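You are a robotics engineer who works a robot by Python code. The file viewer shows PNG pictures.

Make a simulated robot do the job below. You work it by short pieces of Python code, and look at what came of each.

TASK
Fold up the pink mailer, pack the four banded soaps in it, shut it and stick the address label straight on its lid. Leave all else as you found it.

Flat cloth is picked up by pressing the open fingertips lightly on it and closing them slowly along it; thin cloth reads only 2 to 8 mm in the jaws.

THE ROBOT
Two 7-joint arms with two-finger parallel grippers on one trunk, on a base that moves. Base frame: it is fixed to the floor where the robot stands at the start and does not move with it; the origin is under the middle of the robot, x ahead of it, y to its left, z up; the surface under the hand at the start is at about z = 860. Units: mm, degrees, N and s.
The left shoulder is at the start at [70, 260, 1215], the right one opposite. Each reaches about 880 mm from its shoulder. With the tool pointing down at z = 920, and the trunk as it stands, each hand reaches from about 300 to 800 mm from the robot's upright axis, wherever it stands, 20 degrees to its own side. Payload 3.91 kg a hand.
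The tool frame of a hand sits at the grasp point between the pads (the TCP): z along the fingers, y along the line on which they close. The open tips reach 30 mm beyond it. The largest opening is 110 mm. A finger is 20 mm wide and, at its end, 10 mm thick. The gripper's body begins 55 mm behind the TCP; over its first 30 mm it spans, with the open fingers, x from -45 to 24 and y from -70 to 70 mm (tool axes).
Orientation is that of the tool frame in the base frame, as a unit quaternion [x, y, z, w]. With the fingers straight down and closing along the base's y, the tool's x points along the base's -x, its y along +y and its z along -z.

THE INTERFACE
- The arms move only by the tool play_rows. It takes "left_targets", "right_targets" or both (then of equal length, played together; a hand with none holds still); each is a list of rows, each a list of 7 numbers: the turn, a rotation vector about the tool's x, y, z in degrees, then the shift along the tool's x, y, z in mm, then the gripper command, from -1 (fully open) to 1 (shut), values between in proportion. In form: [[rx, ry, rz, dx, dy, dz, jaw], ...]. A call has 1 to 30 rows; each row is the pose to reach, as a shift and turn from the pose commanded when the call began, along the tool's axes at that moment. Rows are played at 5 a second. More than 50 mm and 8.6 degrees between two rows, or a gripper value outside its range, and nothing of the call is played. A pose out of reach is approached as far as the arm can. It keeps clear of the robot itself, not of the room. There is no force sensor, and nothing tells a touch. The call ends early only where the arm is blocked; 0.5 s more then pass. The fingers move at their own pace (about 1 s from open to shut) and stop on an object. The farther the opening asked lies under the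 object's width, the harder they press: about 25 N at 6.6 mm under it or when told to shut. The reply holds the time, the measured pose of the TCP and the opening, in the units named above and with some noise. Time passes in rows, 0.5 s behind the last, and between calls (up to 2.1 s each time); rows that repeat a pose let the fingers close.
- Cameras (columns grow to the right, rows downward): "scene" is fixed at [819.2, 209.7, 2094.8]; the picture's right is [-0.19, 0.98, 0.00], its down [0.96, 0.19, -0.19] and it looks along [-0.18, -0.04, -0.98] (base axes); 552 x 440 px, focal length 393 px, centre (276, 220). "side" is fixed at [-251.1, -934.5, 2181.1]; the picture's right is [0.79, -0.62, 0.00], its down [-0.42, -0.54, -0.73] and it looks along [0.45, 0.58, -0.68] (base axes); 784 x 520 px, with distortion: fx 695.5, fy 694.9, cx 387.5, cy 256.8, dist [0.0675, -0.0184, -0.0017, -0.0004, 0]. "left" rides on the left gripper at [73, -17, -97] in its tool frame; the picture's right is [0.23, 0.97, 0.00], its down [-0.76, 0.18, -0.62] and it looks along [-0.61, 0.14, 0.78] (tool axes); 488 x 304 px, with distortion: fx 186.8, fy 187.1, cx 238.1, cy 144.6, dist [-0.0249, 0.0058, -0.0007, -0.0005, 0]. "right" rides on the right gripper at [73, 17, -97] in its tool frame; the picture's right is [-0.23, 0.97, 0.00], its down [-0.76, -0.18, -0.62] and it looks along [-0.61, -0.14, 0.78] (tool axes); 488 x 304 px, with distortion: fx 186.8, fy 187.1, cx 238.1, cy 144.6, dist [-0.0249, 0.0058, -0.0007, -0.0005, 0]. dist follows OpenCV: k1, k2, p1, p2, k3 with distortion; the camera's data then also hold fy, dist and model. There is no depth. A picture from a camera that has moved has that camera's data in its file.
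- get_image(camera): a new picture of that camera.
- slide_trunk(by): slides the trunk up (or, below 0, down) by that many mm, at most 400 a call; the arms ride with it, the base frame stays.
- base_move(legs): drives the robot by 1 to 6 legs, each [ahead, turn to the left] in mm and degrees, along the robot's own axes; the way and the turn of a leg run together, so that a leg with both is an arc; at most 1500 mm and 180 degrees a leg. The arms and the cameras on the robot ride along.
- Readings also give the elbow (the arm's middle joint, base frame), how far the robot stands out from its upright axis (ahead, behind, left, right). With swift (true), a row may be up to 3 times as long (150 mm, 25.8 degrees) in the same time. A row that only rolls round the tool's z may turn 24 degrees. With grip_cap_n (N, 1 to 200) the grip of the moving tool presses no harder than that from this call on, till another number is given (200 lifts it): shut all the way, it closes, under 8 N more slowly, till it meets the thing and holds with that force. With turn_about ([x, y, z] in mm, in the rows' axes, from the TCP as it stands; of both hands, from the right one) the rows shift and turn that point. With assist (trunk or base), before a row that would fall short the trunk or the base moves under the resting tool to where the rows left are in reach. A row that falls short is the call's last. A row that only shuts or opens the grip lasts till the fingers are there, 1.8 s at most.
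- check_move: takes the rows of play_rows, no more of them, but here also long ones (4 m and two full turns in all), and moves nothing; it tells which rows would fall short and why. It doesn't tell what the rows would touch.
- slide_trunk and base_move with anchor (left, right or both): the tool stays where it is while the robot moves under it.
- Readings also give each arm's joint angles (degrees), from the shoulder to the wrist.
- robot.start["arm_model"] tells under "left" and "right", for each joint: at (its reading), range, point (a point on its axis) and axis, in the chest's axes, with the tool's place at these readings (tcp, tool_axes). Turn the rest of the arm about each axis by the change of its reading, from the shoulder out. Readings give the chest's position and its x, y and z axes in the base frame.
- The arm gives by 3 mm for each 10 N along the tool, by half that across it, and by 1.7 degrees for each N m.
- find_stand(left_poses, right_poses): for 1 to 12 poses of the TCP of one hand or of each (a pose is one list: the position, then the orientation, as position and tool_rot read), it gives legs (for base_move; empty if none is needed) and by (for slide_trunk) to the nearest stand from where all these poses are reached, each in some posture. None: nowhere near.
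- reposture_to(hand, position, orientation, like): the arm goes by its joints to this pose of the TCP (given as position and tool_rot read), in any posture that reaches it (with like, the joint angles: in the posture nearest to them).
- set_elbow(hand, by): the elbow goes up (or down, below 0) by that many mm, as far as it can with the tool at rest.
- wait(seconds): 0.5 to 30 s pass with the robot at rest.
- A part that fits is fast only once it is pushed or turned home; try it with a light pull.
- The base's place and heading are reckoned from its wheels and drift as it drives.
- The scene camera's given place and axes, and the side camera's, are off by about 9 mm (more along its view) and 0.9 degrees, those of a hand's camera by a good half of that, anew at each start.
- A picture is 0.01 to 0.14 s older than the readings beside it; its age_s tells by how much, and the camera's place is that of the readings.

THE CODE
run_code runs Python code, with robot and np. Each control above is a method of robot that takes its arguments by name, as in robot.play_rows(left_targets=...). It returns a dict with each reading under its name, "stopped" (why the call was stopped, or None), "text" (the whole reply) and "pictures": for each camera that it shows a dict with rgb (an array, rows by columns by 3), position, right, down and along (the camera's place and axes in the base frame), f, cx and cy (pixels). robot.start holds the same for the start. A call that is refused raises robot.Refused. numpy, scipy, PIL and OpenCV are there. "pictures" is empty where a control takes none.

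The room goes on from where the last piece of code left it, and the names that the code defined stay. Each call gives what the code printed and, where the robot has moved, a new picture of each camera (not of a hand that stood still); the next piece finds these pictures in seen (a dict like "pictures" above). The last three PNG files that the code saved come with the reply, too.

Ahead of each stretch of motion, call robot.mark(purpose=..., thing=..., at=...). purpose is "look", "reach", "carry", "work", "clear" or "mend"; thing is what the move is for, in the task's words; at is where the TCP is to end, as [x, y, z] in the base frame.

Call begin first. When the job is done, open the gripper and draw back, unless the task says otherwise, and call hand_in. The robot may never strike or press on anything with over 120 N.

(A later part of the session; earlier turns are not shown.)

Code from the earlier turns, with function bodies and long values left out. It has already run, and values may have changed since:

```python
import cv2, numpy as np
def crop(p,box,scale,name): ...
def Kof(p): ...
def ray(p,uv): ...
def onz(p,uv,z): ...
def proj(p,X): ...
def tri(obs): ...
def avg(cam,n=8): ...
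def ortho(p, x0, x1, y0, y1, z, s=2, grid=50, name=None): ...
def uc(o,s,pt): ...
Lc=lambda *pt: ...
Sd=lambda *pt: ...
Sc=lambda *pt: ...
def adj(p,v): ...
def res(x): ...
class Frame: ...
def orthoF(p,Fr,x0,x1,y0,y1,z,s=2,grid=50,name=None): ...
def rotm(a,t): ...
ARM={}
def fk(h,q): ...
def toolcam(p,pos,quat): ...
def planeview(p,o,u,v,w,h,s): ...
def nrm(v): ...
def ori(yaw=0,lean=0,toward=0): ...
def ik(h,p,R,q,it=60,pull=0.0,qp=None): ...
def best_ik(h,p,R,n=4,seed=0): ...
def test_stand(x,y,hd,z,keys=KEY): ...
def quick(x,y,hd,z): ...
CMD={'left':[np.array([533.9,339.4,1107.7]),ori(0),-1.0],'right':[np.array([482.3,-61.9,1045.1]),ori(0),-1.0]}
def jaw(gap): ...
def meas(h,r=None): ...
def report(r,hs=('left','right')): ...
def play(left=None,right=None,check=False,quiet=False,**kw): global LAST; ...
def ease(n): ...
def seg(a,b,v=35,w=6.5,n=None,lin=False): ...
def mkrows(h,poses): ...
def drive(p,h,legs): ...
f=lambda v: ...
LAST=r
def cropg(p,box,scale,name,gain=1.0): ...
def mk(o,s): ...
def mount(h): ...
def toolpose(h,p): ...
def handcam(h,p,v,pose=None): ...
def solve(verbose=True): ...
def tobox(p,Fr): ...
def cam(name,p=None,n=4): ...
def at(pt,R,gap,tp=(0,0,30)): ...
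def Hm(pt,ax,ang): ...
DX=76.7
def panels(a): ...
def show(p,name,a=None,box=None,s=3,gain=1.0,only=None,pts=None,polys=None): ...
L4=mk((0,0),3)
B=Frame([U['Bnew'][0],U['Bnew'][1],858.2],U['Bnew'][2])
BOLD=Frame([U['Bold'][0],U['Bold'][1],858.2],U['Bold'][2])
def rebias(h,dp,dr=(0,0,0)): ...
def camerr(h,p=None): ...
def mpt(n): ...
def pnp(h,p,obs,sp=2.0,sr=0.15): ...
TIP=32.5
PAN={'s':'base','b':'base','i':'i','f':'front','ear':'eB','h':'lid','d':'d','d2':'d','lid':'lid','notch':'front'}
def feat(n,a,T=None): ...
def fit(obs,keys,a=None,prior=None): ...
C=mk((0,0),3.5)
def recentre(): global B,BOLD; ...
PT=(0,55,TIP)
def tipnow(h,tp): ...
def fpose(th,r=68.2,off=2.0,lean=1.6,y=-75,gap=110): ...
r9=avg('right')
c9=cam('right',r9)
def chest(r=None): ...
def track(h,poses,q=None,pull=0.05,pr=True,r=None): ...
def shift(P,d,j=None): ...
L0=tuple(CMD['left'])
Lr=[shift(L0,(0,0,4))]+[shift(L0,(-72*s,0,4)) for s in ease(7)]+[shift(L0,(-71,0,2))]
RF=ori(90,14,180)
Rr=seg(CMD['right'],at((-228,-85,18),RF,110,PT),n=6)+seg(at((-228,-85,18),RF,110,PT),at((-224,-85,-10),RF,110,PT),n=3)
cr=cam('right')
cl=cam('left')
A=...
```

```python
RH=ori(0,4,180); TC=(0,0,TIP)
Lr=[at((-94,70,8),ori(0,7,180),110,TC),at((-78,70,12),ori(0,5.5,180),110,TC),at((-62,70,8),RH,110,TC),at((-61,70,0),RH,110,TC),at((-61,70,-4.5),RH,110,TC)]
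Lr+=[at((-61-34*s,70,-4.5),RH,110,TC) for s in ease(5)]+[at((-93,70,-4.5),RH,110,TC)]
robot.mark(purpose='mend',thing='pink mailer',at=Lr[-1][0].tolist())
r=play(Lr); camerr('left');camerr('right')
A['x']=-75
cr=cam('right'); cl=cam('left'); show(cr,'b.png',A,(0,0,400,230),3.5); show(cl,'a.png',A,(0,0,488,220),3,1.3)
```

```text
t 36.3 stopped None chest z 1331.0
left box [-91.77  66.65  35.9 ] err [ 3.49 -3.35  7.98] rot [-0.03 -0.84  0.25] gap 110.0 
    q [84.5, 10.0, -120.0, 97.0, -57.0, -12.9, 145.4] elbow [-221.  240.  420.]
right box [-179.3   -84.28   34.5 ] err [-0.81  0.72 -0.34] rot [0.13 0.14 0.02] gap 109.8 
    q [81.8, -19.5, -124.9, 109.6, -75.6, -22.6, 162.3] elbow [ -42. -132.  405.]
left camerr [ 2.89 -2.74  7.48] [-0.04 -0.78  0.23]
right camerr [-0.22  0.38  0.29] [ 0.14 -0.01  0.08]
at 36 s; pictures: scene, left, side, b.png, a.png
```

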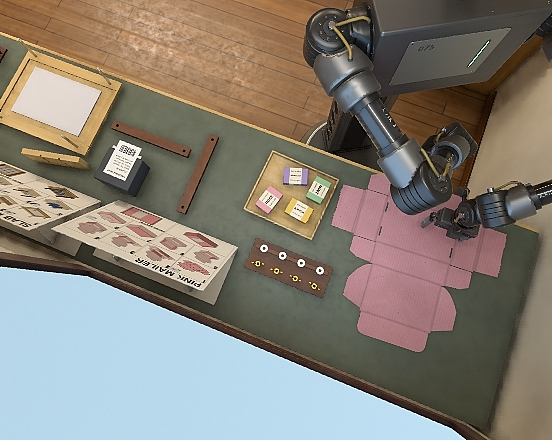

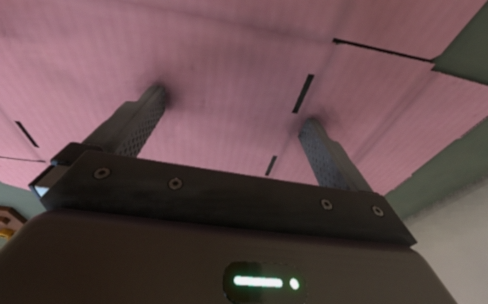

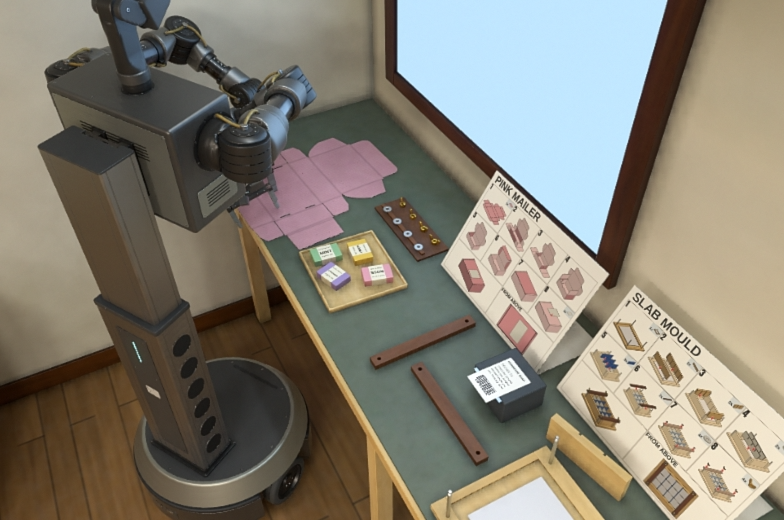

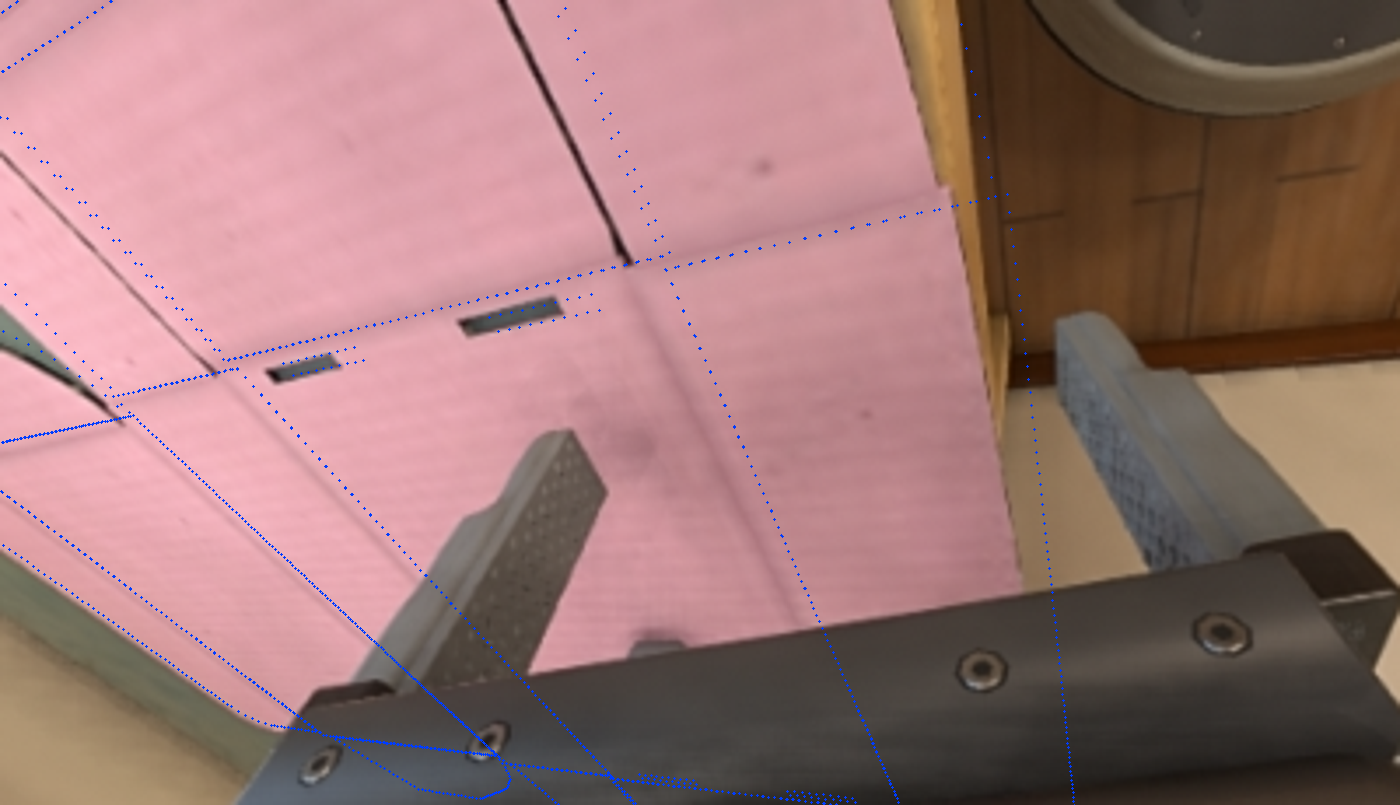

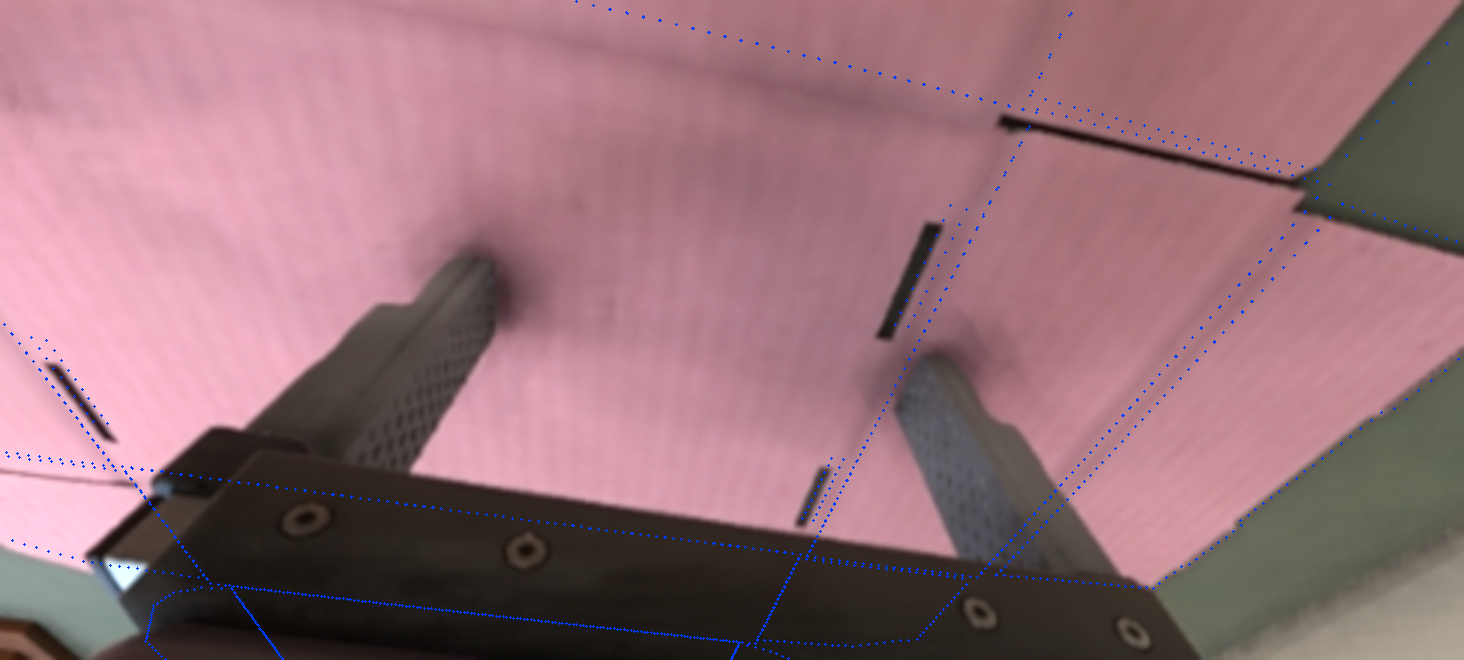

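```python
A=fit([(cr,dict(fR=C(949,186),sRF=C(511,316),sRB=C(303,368),bRF=C(630,263),bRB=C(219,376))),(cl,dict(sLF=L4(909,281),bLF=L4(1000,121),sLB=L4(812,496),sRB=L4(82,402)))],['x','y','yaw'],A)
print(panels(A)[1]['front'],panels(A)[1]['iR'][[1,3,7,10]])
# table edge from the earlier right-hand picture and this one
for nm,uv in dict(outer_top=[C(925,0),C(968,300),C(992,590)],inner=[C(862,0),C(915,300),C(962,590)]).items():
    for z in(0,-2): print(nm,z,onz(cr,uv,z)[:,0])
cropg(cr,(220,0,340,190),6,'a.png',1.1)
```

```text
{'x': np.float64(-68.4), 'y': np.float64(-0.2), 'yaw': np.float64(3.3)} res [ 1.  -1.7 -0.2 -1.2 -0.3 -1.   0.1 -0.5 -0.8 -1.3  1.1  1.4  1.8  0.4  1.3  1.   1.3  1.1]
[[-138.19 -122.17    1.5 ]
 [-208.38 -126.21    1.5 ]
 [-221.93  109.      1.5 ]
 [-151.75  113.04    1.5 ]] [[-123.68 -271.58    1.5 ]
 [-105.78 -272.76    1.5 ]
 [ -24.91 -268.1     1.5 ]
 [  17.69 -263.44    1.5 ]]
outer_top 0 [-207.4  -208.32 -205.58]
outer_top -2 [-207.11 -208.04 -205.26]
inner 0 [-197.81 -197.97 -197.36]
inner -2 [-197.37 -197.53 -196.91]
at 36 s; pictures: a.png
```

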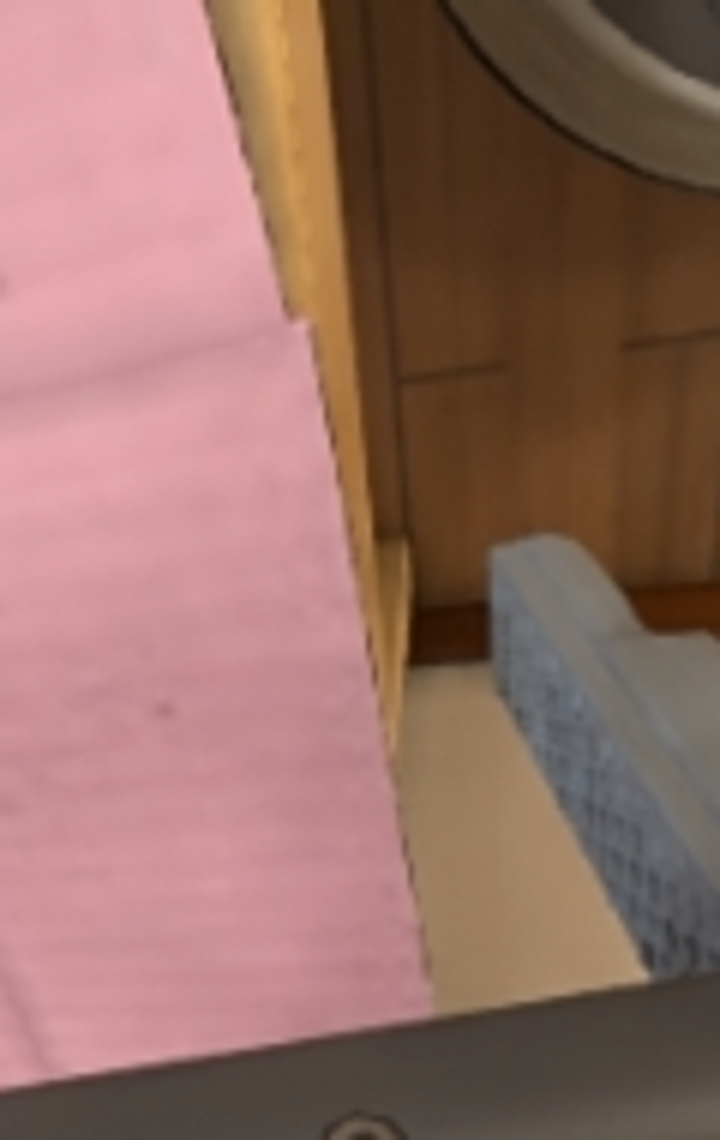

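```python
TB=B; TBOLD=BOLD
A['x']-=0.5
recentre()
def fwall(th,d,inter,y=-65,lean=14,gap=110):
    t=np.radians(th); R=ori(90,lean,180); r=70.3-inter
    if th<=90-lean:
        return at((-DX-r*np.cos(t)-1.3*np.sin(t),y,1.0+r*np.sin(t)-1.3*np.cos(t)),R,gap,(0,gap/2,TIP-d))
    r=70.3-d
    return at((-DX-r*np.cos(t)-1.3*np.sin(t),y,1.0+r*np.sin(t)-1.3*np.cos(t)),R,gap,(0,gap/2,TIP))
Rr=[fwall(0,9,-7,-70),fwall(0,8.5,-1.5,-66),fwall(0,8,1.6)]
Rr+=[fwall(th,d,i) for th,d,i in[(3,8,1.8),(8,8,1.8),(15,8,1.8),(23,9,1.5),(32,10,1.2),(42,11.5,0.8),(52,13,0.4),(62,14.5,0),(72,16,0),(82,17,0),(92,17,0),(100,17,0),(105,17,0)]]
Rr+=[fwall(th,d,0,y) for th,d,y in[(101,17,-65),(90,17,-70),(77,17,-85)]]+[at((x,y,z),ori(90,l,180),110,PT) for x,y,z,l in[(-103,-110,46,12),(-110,-140,42,9),(-112,-155,40,8)]]
print([np.round(TB.l(p+R@PT),1) for p,R,_ in Rr[:5]])
track('right',Rr); play(right=Rr,check=True)
robot.mark(purpose='work',thing='pink mailer front wall',at=Rr[-1][0].tolist())
r=play(right=Rr); camerr('left');camerr('right')
A['front']=85
cr=cam('right'); cl=cam('left'); show(cr,'b.png',A,(0,0,400,230),3.5); show(cl,'a.png',A,(0,0,488,220),3,1.3)
```

```text
[array([-216.4,  -78.8,   -9. ]), array([-211.3,  -74.5,   -8.5]), array([-208.4,  -73.3,   -8.1]), array([-208.2,  -73.3,   -4.5]), array([-207.7,  -73.3,    1.5])]
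right maxerr 0.0 min margin [77.  5. 23. 17.  7. 91. 16.] end q [  89.   -2. -123.  127.  -70.  -24.  154.] elbow [ 100. -219.  450.] max elbow y -139
every row is in reach
t 41.0 stopped None chest z 1329.6
left box [-19.31  68.07  35.8 ] err [ 2.98 -3.49  7.88] rot [ 0.03 -0.49  0.25] gap 110.0 
    q [84.5, 9.9, -119.9, 97.0, -57.3, -12.6, 145.5] elbow [-138.  248.  420.]
right box [ -61.82 -155.49   79.4 ] err [ 0.24 -0.49 -0.44] rot [ 0.12 -0.2  -0.22] gap 109.8 
    q [88.5, -1.6, -122.5, 127.8, -72.0, -24.1, 155.4] elbow [ 100. -216.  446.]
left camerr [ 3.78 -3.14  8.82] [-0.08 -0.6   0.3 ]
right camerr [-1.67  0.2  -0.21] [ 0.15 -0.11 -0.24]
at 41 s; pictures: scene, right, side, b.png, a.png
```

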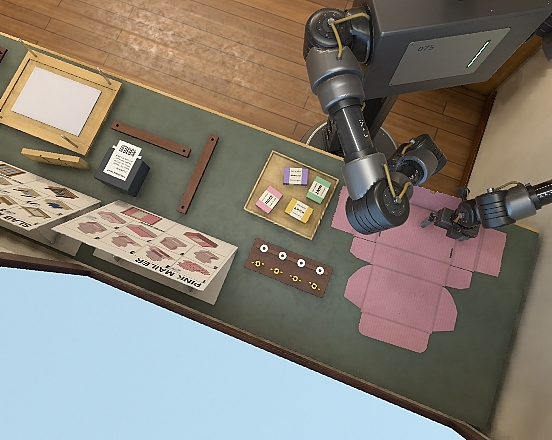

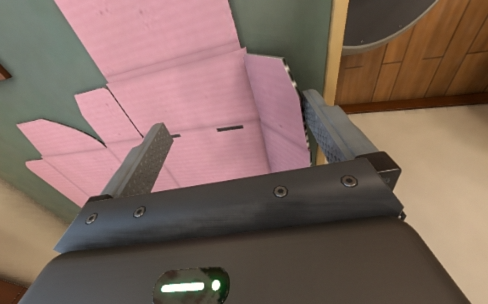

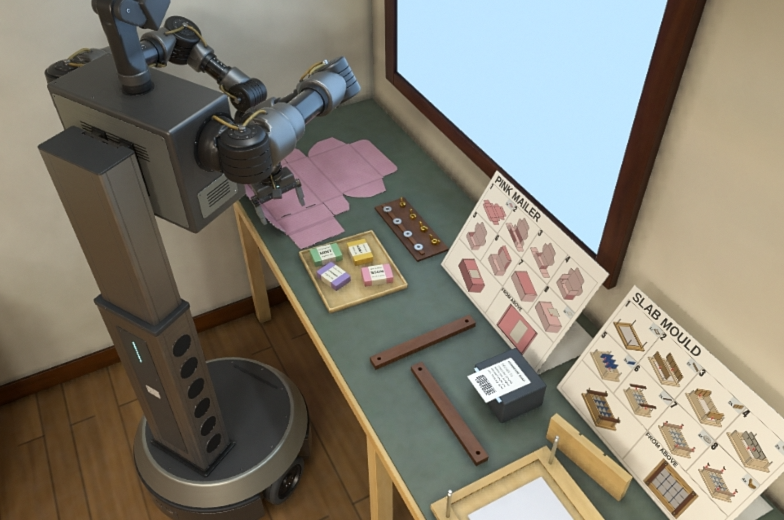

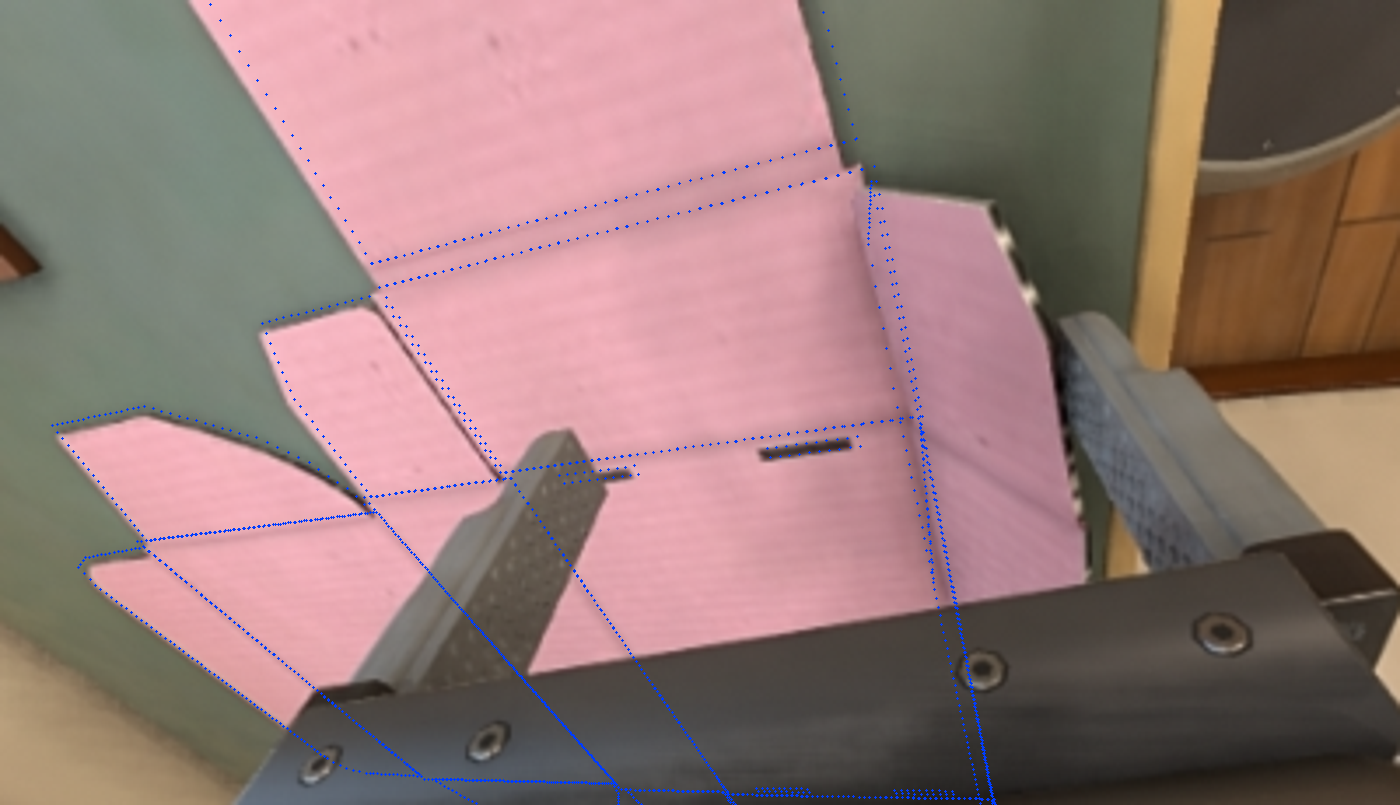

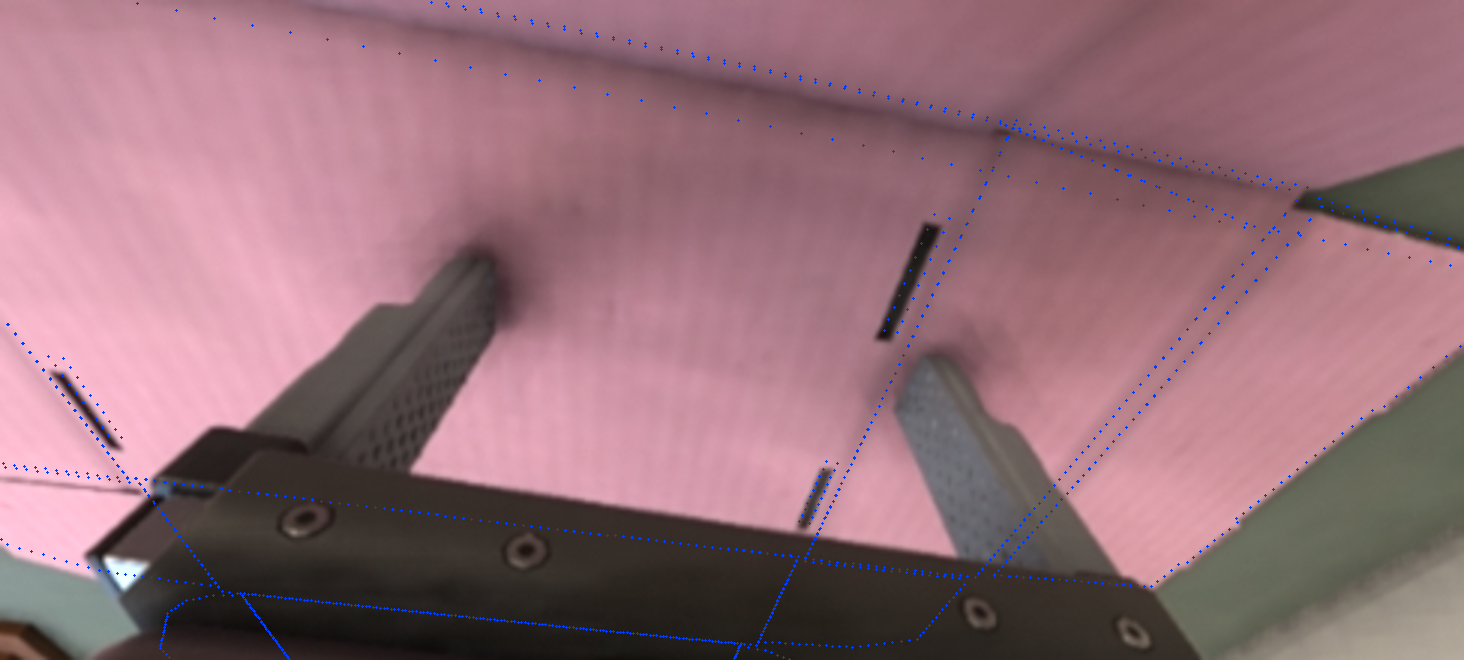

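```python
PAN['earF']='eF'
A['front']=58
A=fit([(cr,{'sRF':C(805,449),'bRB':C(502,480),'earRB':C(259,334),'d2R':C(143,415),'dR':C(55,433),('eFR',-129.4,-190):C(986,206),('oR',-77.3,-191.8):C(859,165),('oR',77.3,-191.8):C(371,295)})],['x','y','yaw','front'],A)
show(cr,'b.png',A,(220,30,360,190),7,1.1); show(cam('scene'),'c.png',A,(330,150,520,290),6); show(cam('side'),'a.png',A,(225,150,385,260),8)
tipnow('right',PT)
```

```text
{'x': np.float64(1.6), 'y': np.float64(0.8), 'yaw': np.float64(0.6), 'front': np.float64(56.1)} res [-0.1  0.   0.   0.4 -0.1 -1.   0.9 -0.3 -0.2  0.  -0.4 -0.9 -0.1  1.3  0.6 -0.2]
tip [-111.62 -155.22   39.38] [-113.59 -154.49   39.7 ]
at 41 s; pictures: b.png, c.png, a.png
```

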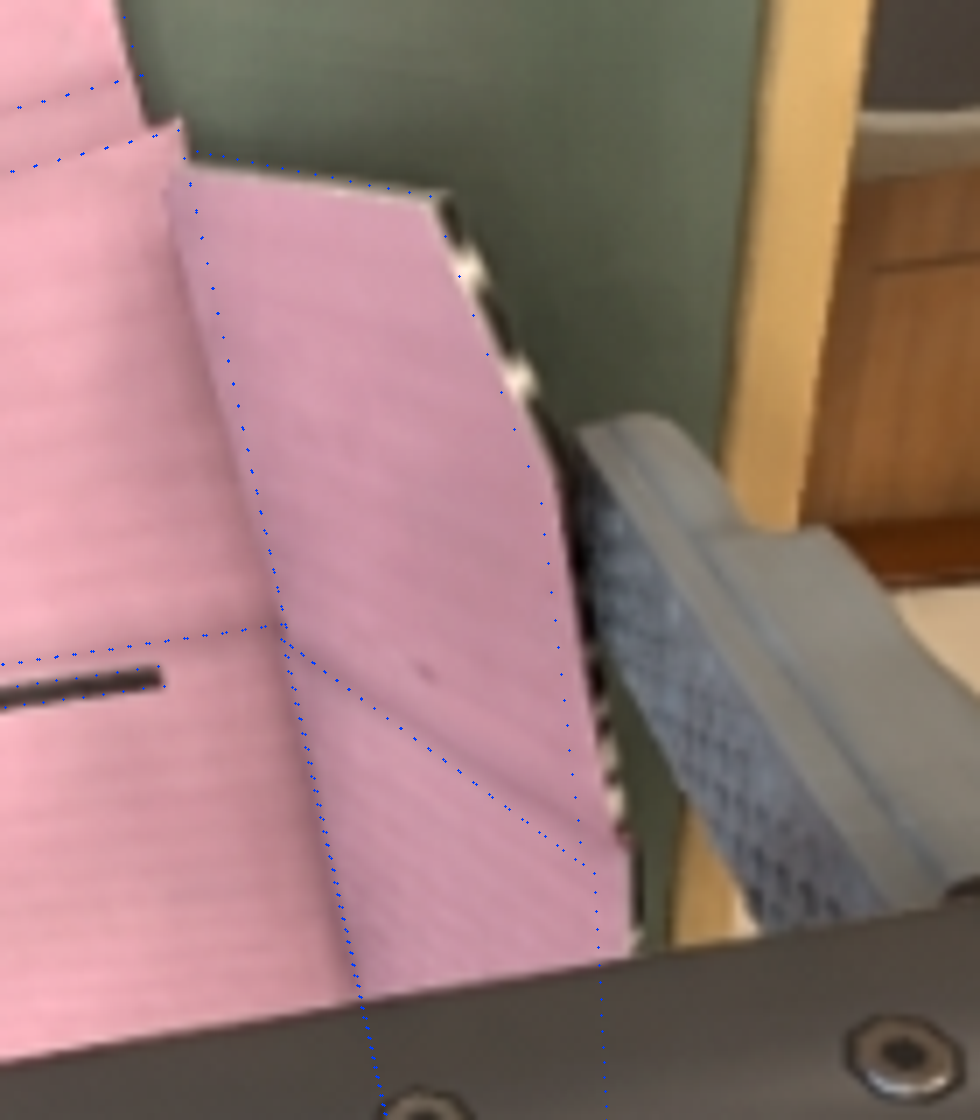

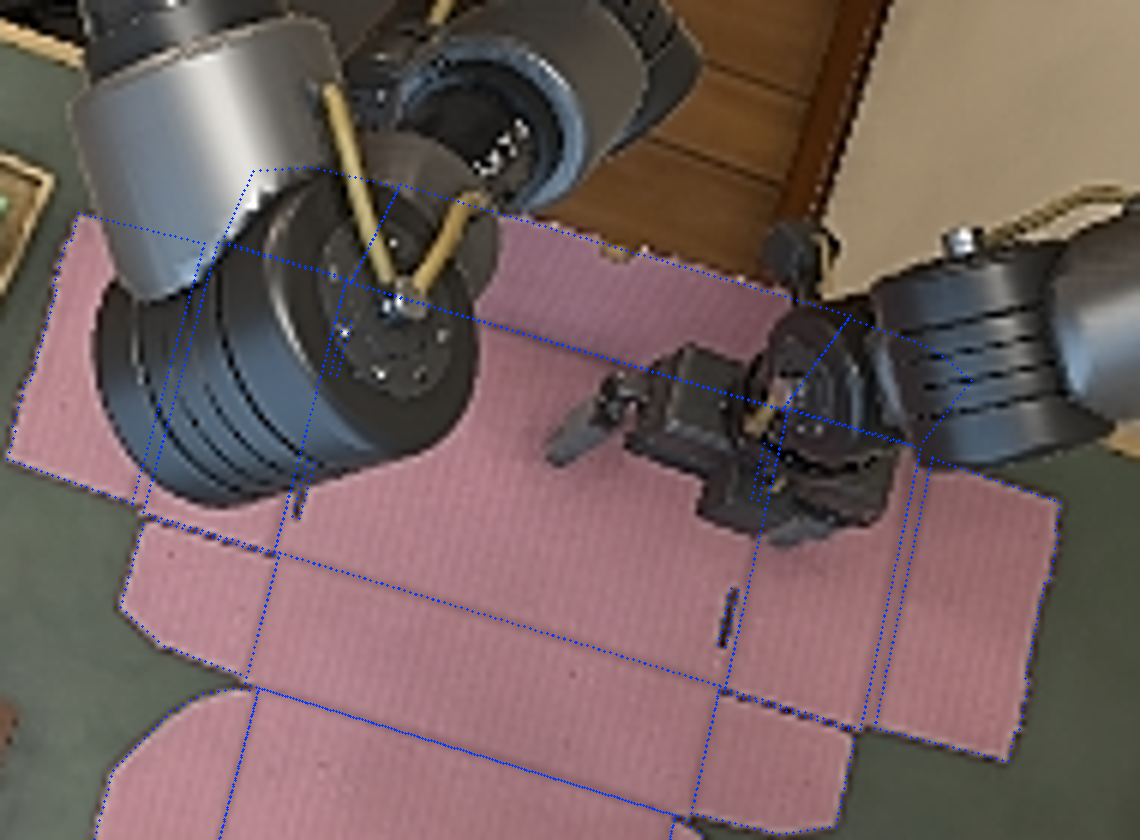

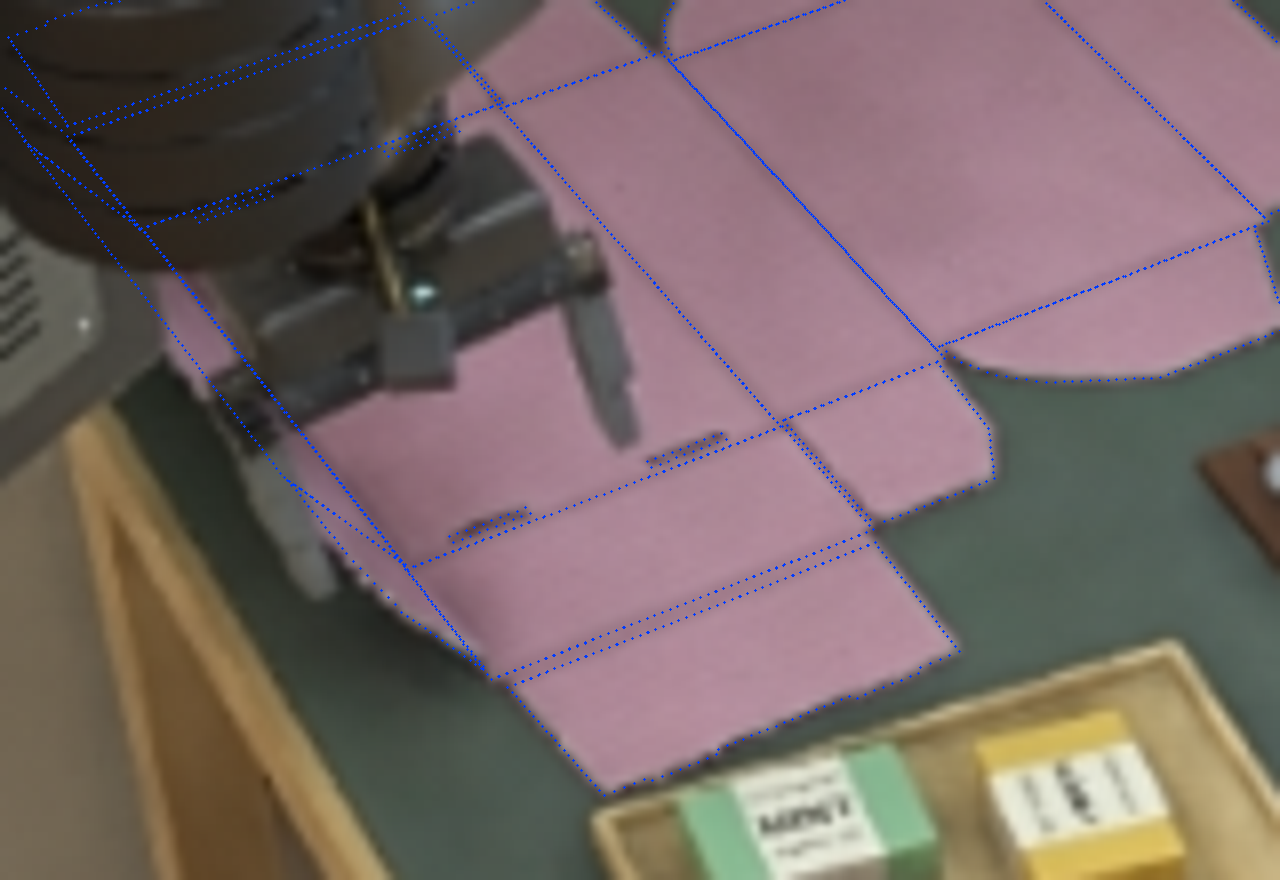

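```python
C7=mk((220,30),7)
A=fit([(cr,{'fR':C7(628,850),('eFR',-129.4,-190):C7(437,205),('eFR',-142,-163):C7(553,477)})],['front','eFR'],A)
recentre()
RH=ori(0,4,180)
Lr=[at((-19,67,3),RH,110,TC),at((-14,68,10),RH,110,TC),at((2,70,12),RH,110,TC),at((16,70,9),RH,110,TC),at((18,70,2),RH,110,TC),at((18,70,-3),RH,110,TC)]
robot.mark(purpose='reach',thing='pink mailer floor',at=Lr[-1][0].tolist())
play(Lr,quiet=True)
Rr=[fwall(th,17,0,y,l) for th,y,l in[(62,-135,9),(74,-108,10),(87,-88,10),(100,-80,10),(113,-80,10),(126,-80,10),(138,-80,10),(146,-80,10),(150,-80,10),(150,-80,10)]]
Rr+=[fwall(th,17,0,y,10) for th,y in[(143,-80),(128,-80),(110,-82),(92,-88),(76,-98)]]+[at((x,y,z),ori(90,l,180),110,PT) for x,y,z,l in[(-104,-118,46,9),(-109,-145,42,8),(-110,-158,40,8)]]
track('right',Rr); play(right=Rr,check=True)
robot.mark(purpose='work',thing='pink mailer front wall',at=Rr[-1][0].tolist())
r=play(right=Rr); camerr('left');camerr('right')
A['front']=80; A['eFR']=0
cr=cam('right'); cl=cam('left'); show(cr,'b.png',A,(0,0,400,230),3.5); show(cl,'a.png',A,(0,0,488,220),3,1.3)
```

```text
{'front': np.float64(52.1), 'eFR': np.float64(2.8)} res [ 0.   0.1 -0.5 -1.2  1.2  2.4]
right maxerr 0.0 min margin [78. 19. 24. 16. 12. 91. 19.] end q [  89.   -0. -123.  128.  -71.  -24.  153.] elbow [ 101. -229.  448.] max elbow y -207
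every row is in reach
t 46.6 stopped None chest z 1327.5
left box [15.18 69.69 35.9 ] err [-0.55 -0.31  6.48] rot [ 0.01 -0.25  0.12] gap 110.0 
    q [84.8, 6.6, -119.5, 88.3, -57.3, -7.8, 145.3] elbow [-125.  227.  421.]
right box [ -59.38 -156.79   78.9 ] err [ 0.68  1.21 -0.94] rot [-0.1  -0.05 -0.13] gap 109.8 
    q [89.3, -0.4, -123.2, 127.7, -70.5, -24.0, 152.9] elbow [ 100. -228.  449.]
left camerr [-0.15 -0.81  5.13] [ 0.1  -0.29  0.16]
right camerr [-0.18  2.27 -0.03] [ 0.15  0.12 -0.15]
at 47 s; pictures: scene, right, left, side, b.png, a.png
```

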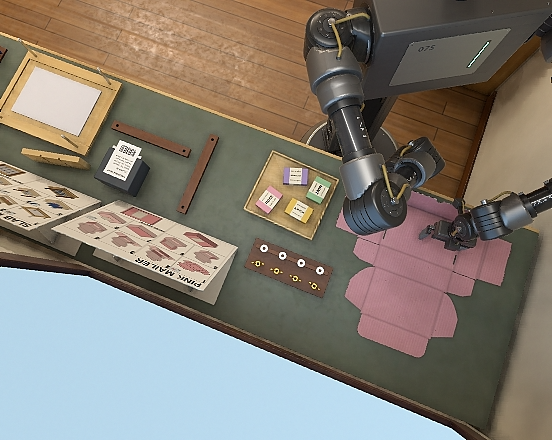

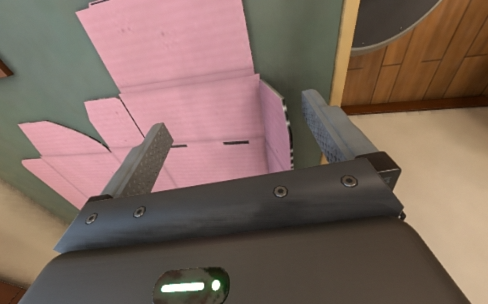

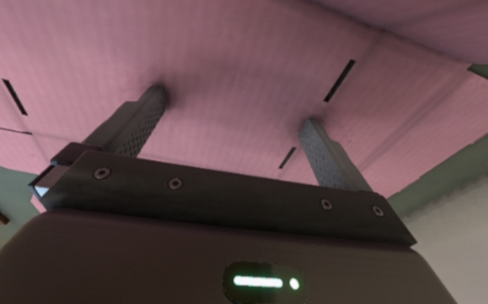

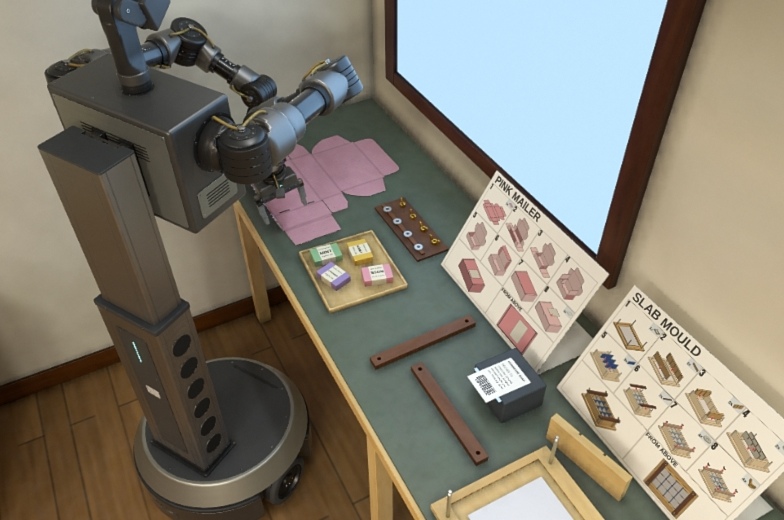

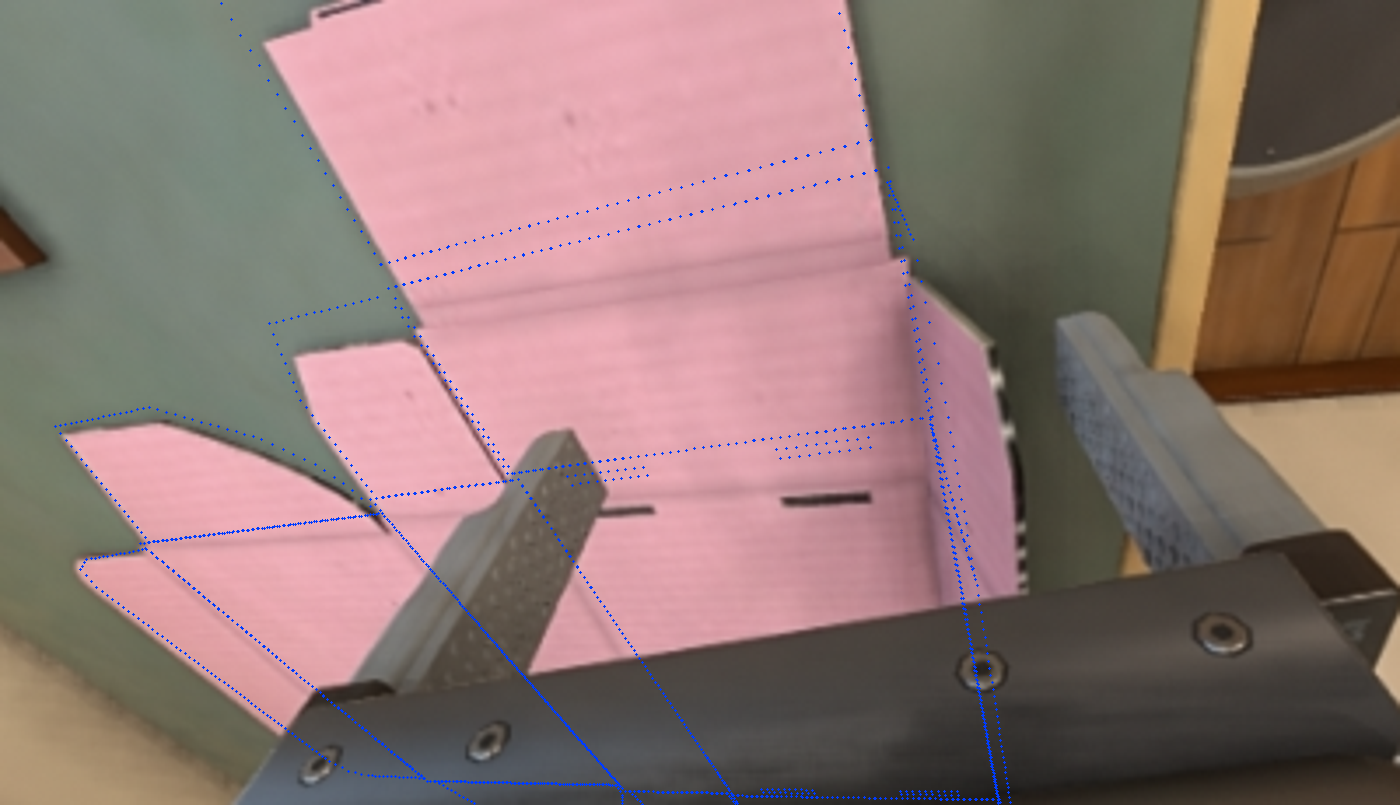

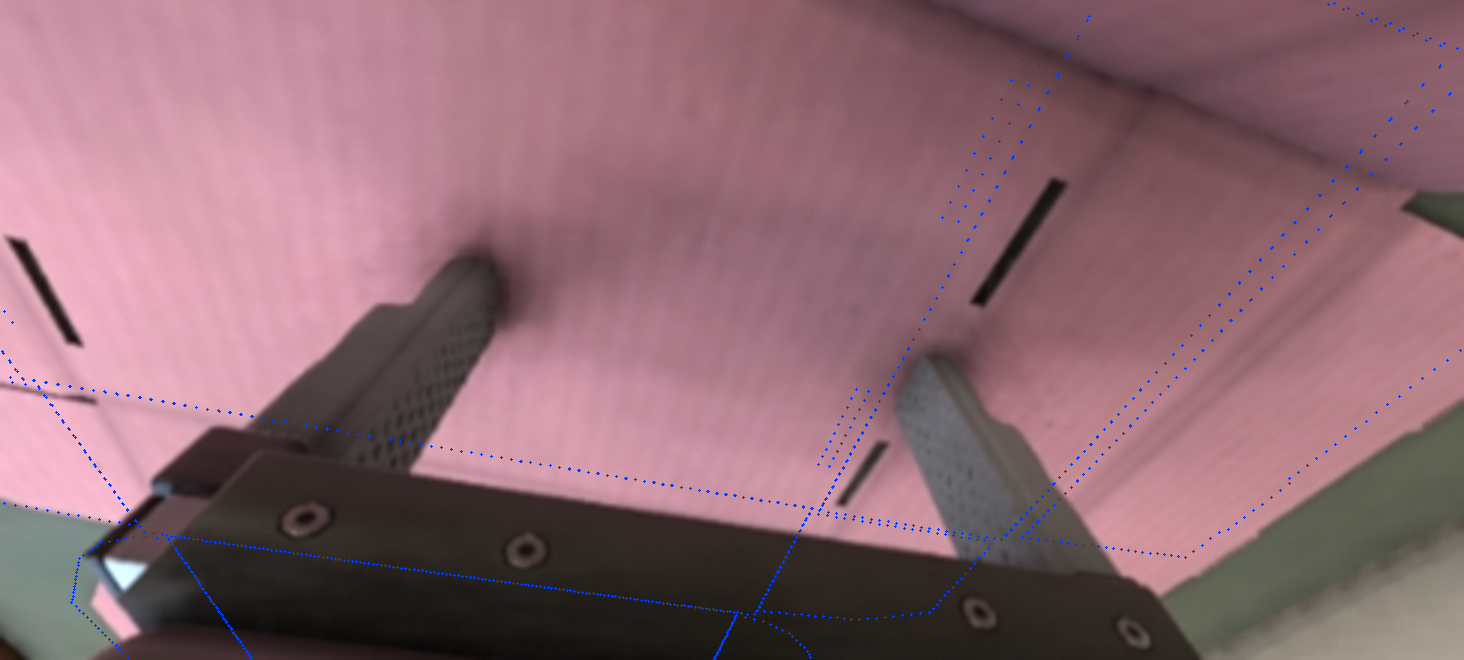

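```python
A=fit([(cr,{'sRF':C(827,499),'iRB':C(263,43),'earRB':C(293,357),'d2R':C(157,421),'dR':C(60,432),('eFR',-129.4,-190):C(986,346),('oR',-77.3,-191.8):C(906,257),('oR',77.3,-191.8):C(415,327)}),(cl,dict(sLF=L4(1019,242),sLB=L4(863,473),sRB=L4(44,291),bRB=L4(97,402)))],['x','y','yaw','front'],{**A,'front':70})
show(cr,'b.png',A,(0,0,400,230),3.5); show(cam('scene'),'c.png',A,(320,160,520,370),5); show(cl,'a.png',A,(0,0,488,220),3,1.3)
```

```text
{'x': np.float64(10.4), 'y': np.float64(17.8), 'yaw': np.float64(-3.2), 'front': np.float64(68.4)} res [-0.3 -0.5 -0.3 -1.5  0.2 -1.2  1.6 -0.1  0.1 -0.1 -0.4 -1.3 -0.2  0.5  0.5  0.6  1.6  0.8  1.   0.8  0.9  1.  -1.5 -0.1]
at 47 s; pictures: b.png, c.png, a.png
```

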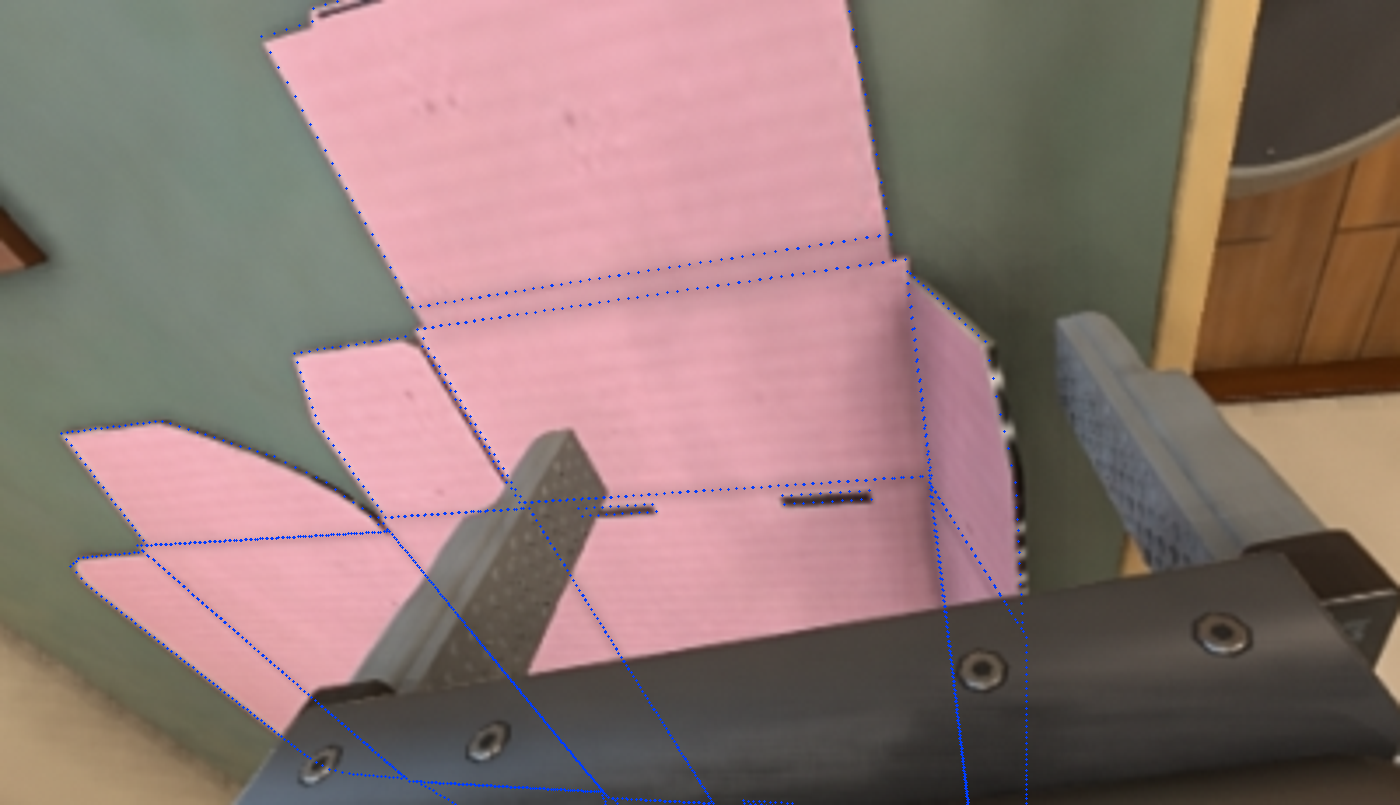

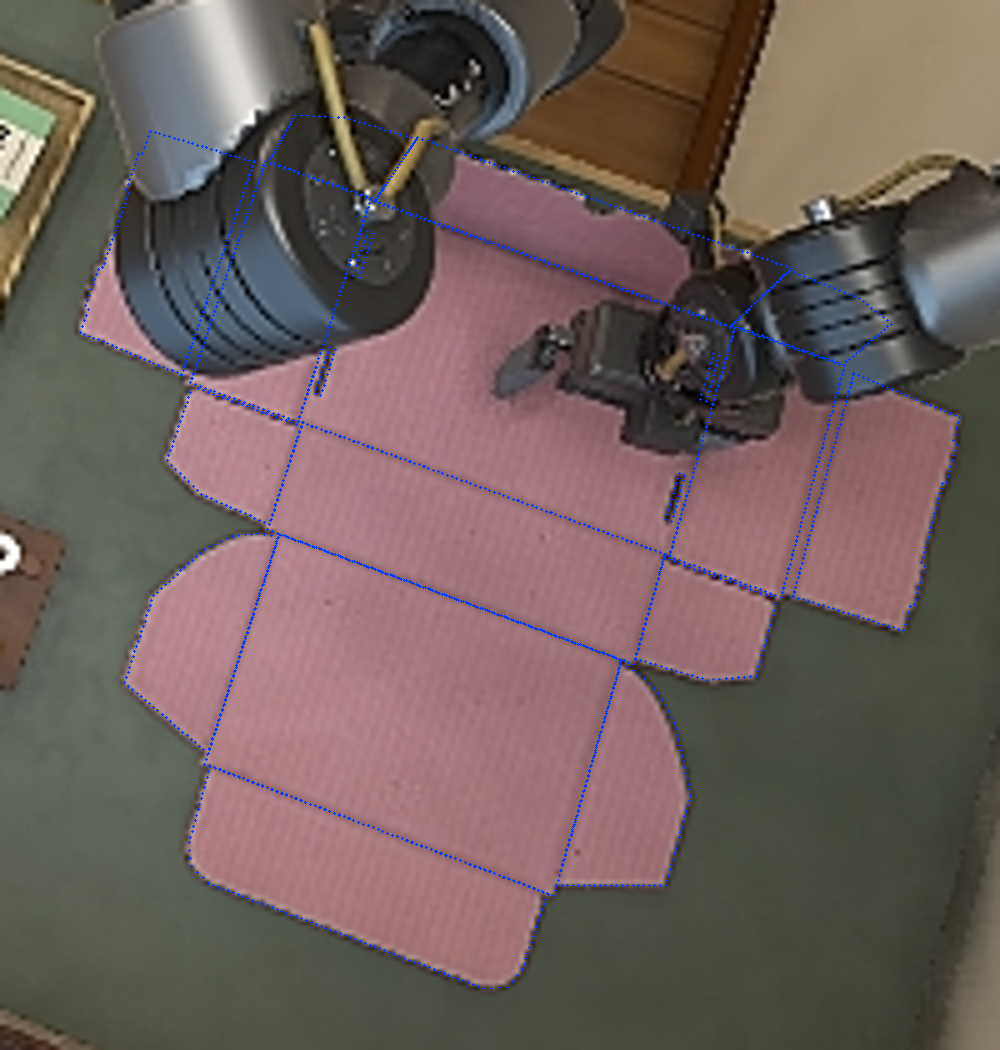

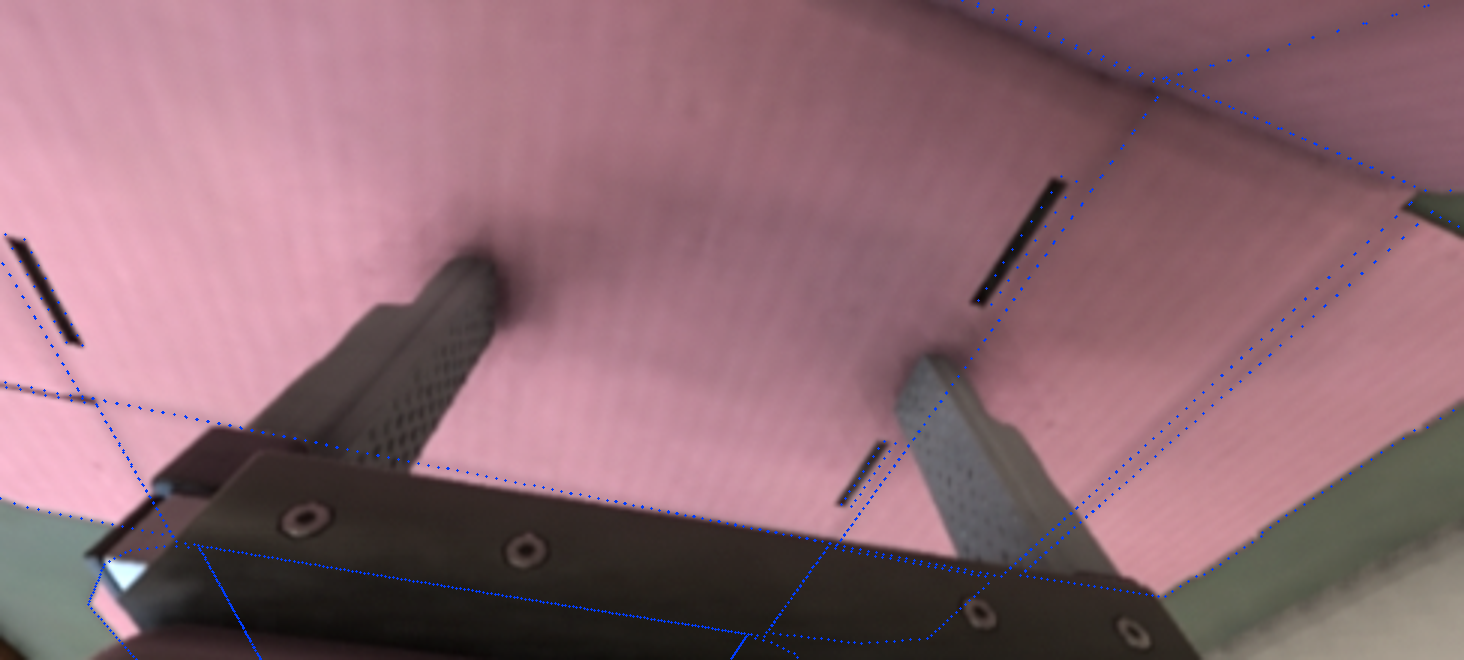

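```python
recentre()
print(TB.l(B.o),B.ang-TB.ang)
RH=ori(0,4,180)
L0=tuple(CMD['left']); 
Lr=[shift(L0,(0,0,7)),shift(L0,(1,0,14)),at((13,58,12),RH,110,TC),at((19,62,9),RH,110,TC),at((19,62,2),RH,110,TC),at((19,62,-4),RH,110,TC)]
P1=at((-113,-85,46),ori(90,10,180),110,PT)
Rr=seg(CMD['right'],P1,n=6)
print(B.l(CMD['right'][0]+CMD['right'][1]@PT))
robot.mark(purpose='reach',thing='pink mailer front wall',at=P1[0].tolist())
play(Lr,Rr,quiet=True)
Rr=[fwall(th,17,0,-80,8) for th in(68,80,94,108,122,135,146,154,160)]
robot.mark(purpose='work',thing='pink mailer front wall',at=Rr[-1][0].tolist())
r=play(right=Rr); camerr('left');camerr('right')
A['front']=160
cr=cam('right'); cl=cam('left'); show(cr,'b.png',A,(0,0,400,230),3.5); show(cl,'a.png',A,(0,0,488,220),3,1.3)
```

```text
[-58.12  19.11   0.  ] 0.6980662462996765
[-110.34 -182.25   40.  ]
t 51.4 stopped None chest z 1334.2
left box [17.17 60.25 36.7 ] err [ 0.44 -1.75  8.28] rot [-0.07 -0.61  0.13] gap 109.7 
    q [84.1, 6.1, -120.0, 83.3, -56.0, -5.7, 138.3] elbow [-146.  200.  423.]
right box [ 19.35 -78.49  68.7 ] err [-3.53  1.51  8.41] rot [-0.09  2.21  0.26] gap 110.4 
    q [88.6, 0.8, -120.1, 98.3, -63.8, -10.0, 126.3] elbow [ 110. -243.  451.]
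left camerr [ 1.   -0.31  7.13] [ 0.07 -0.51  0.21]
right camerr [-3.94  0.53  8.03] [-0.14  2.21  0.27]
at 52 s; pictures: scene, right, left, side, b.png, a.png
```

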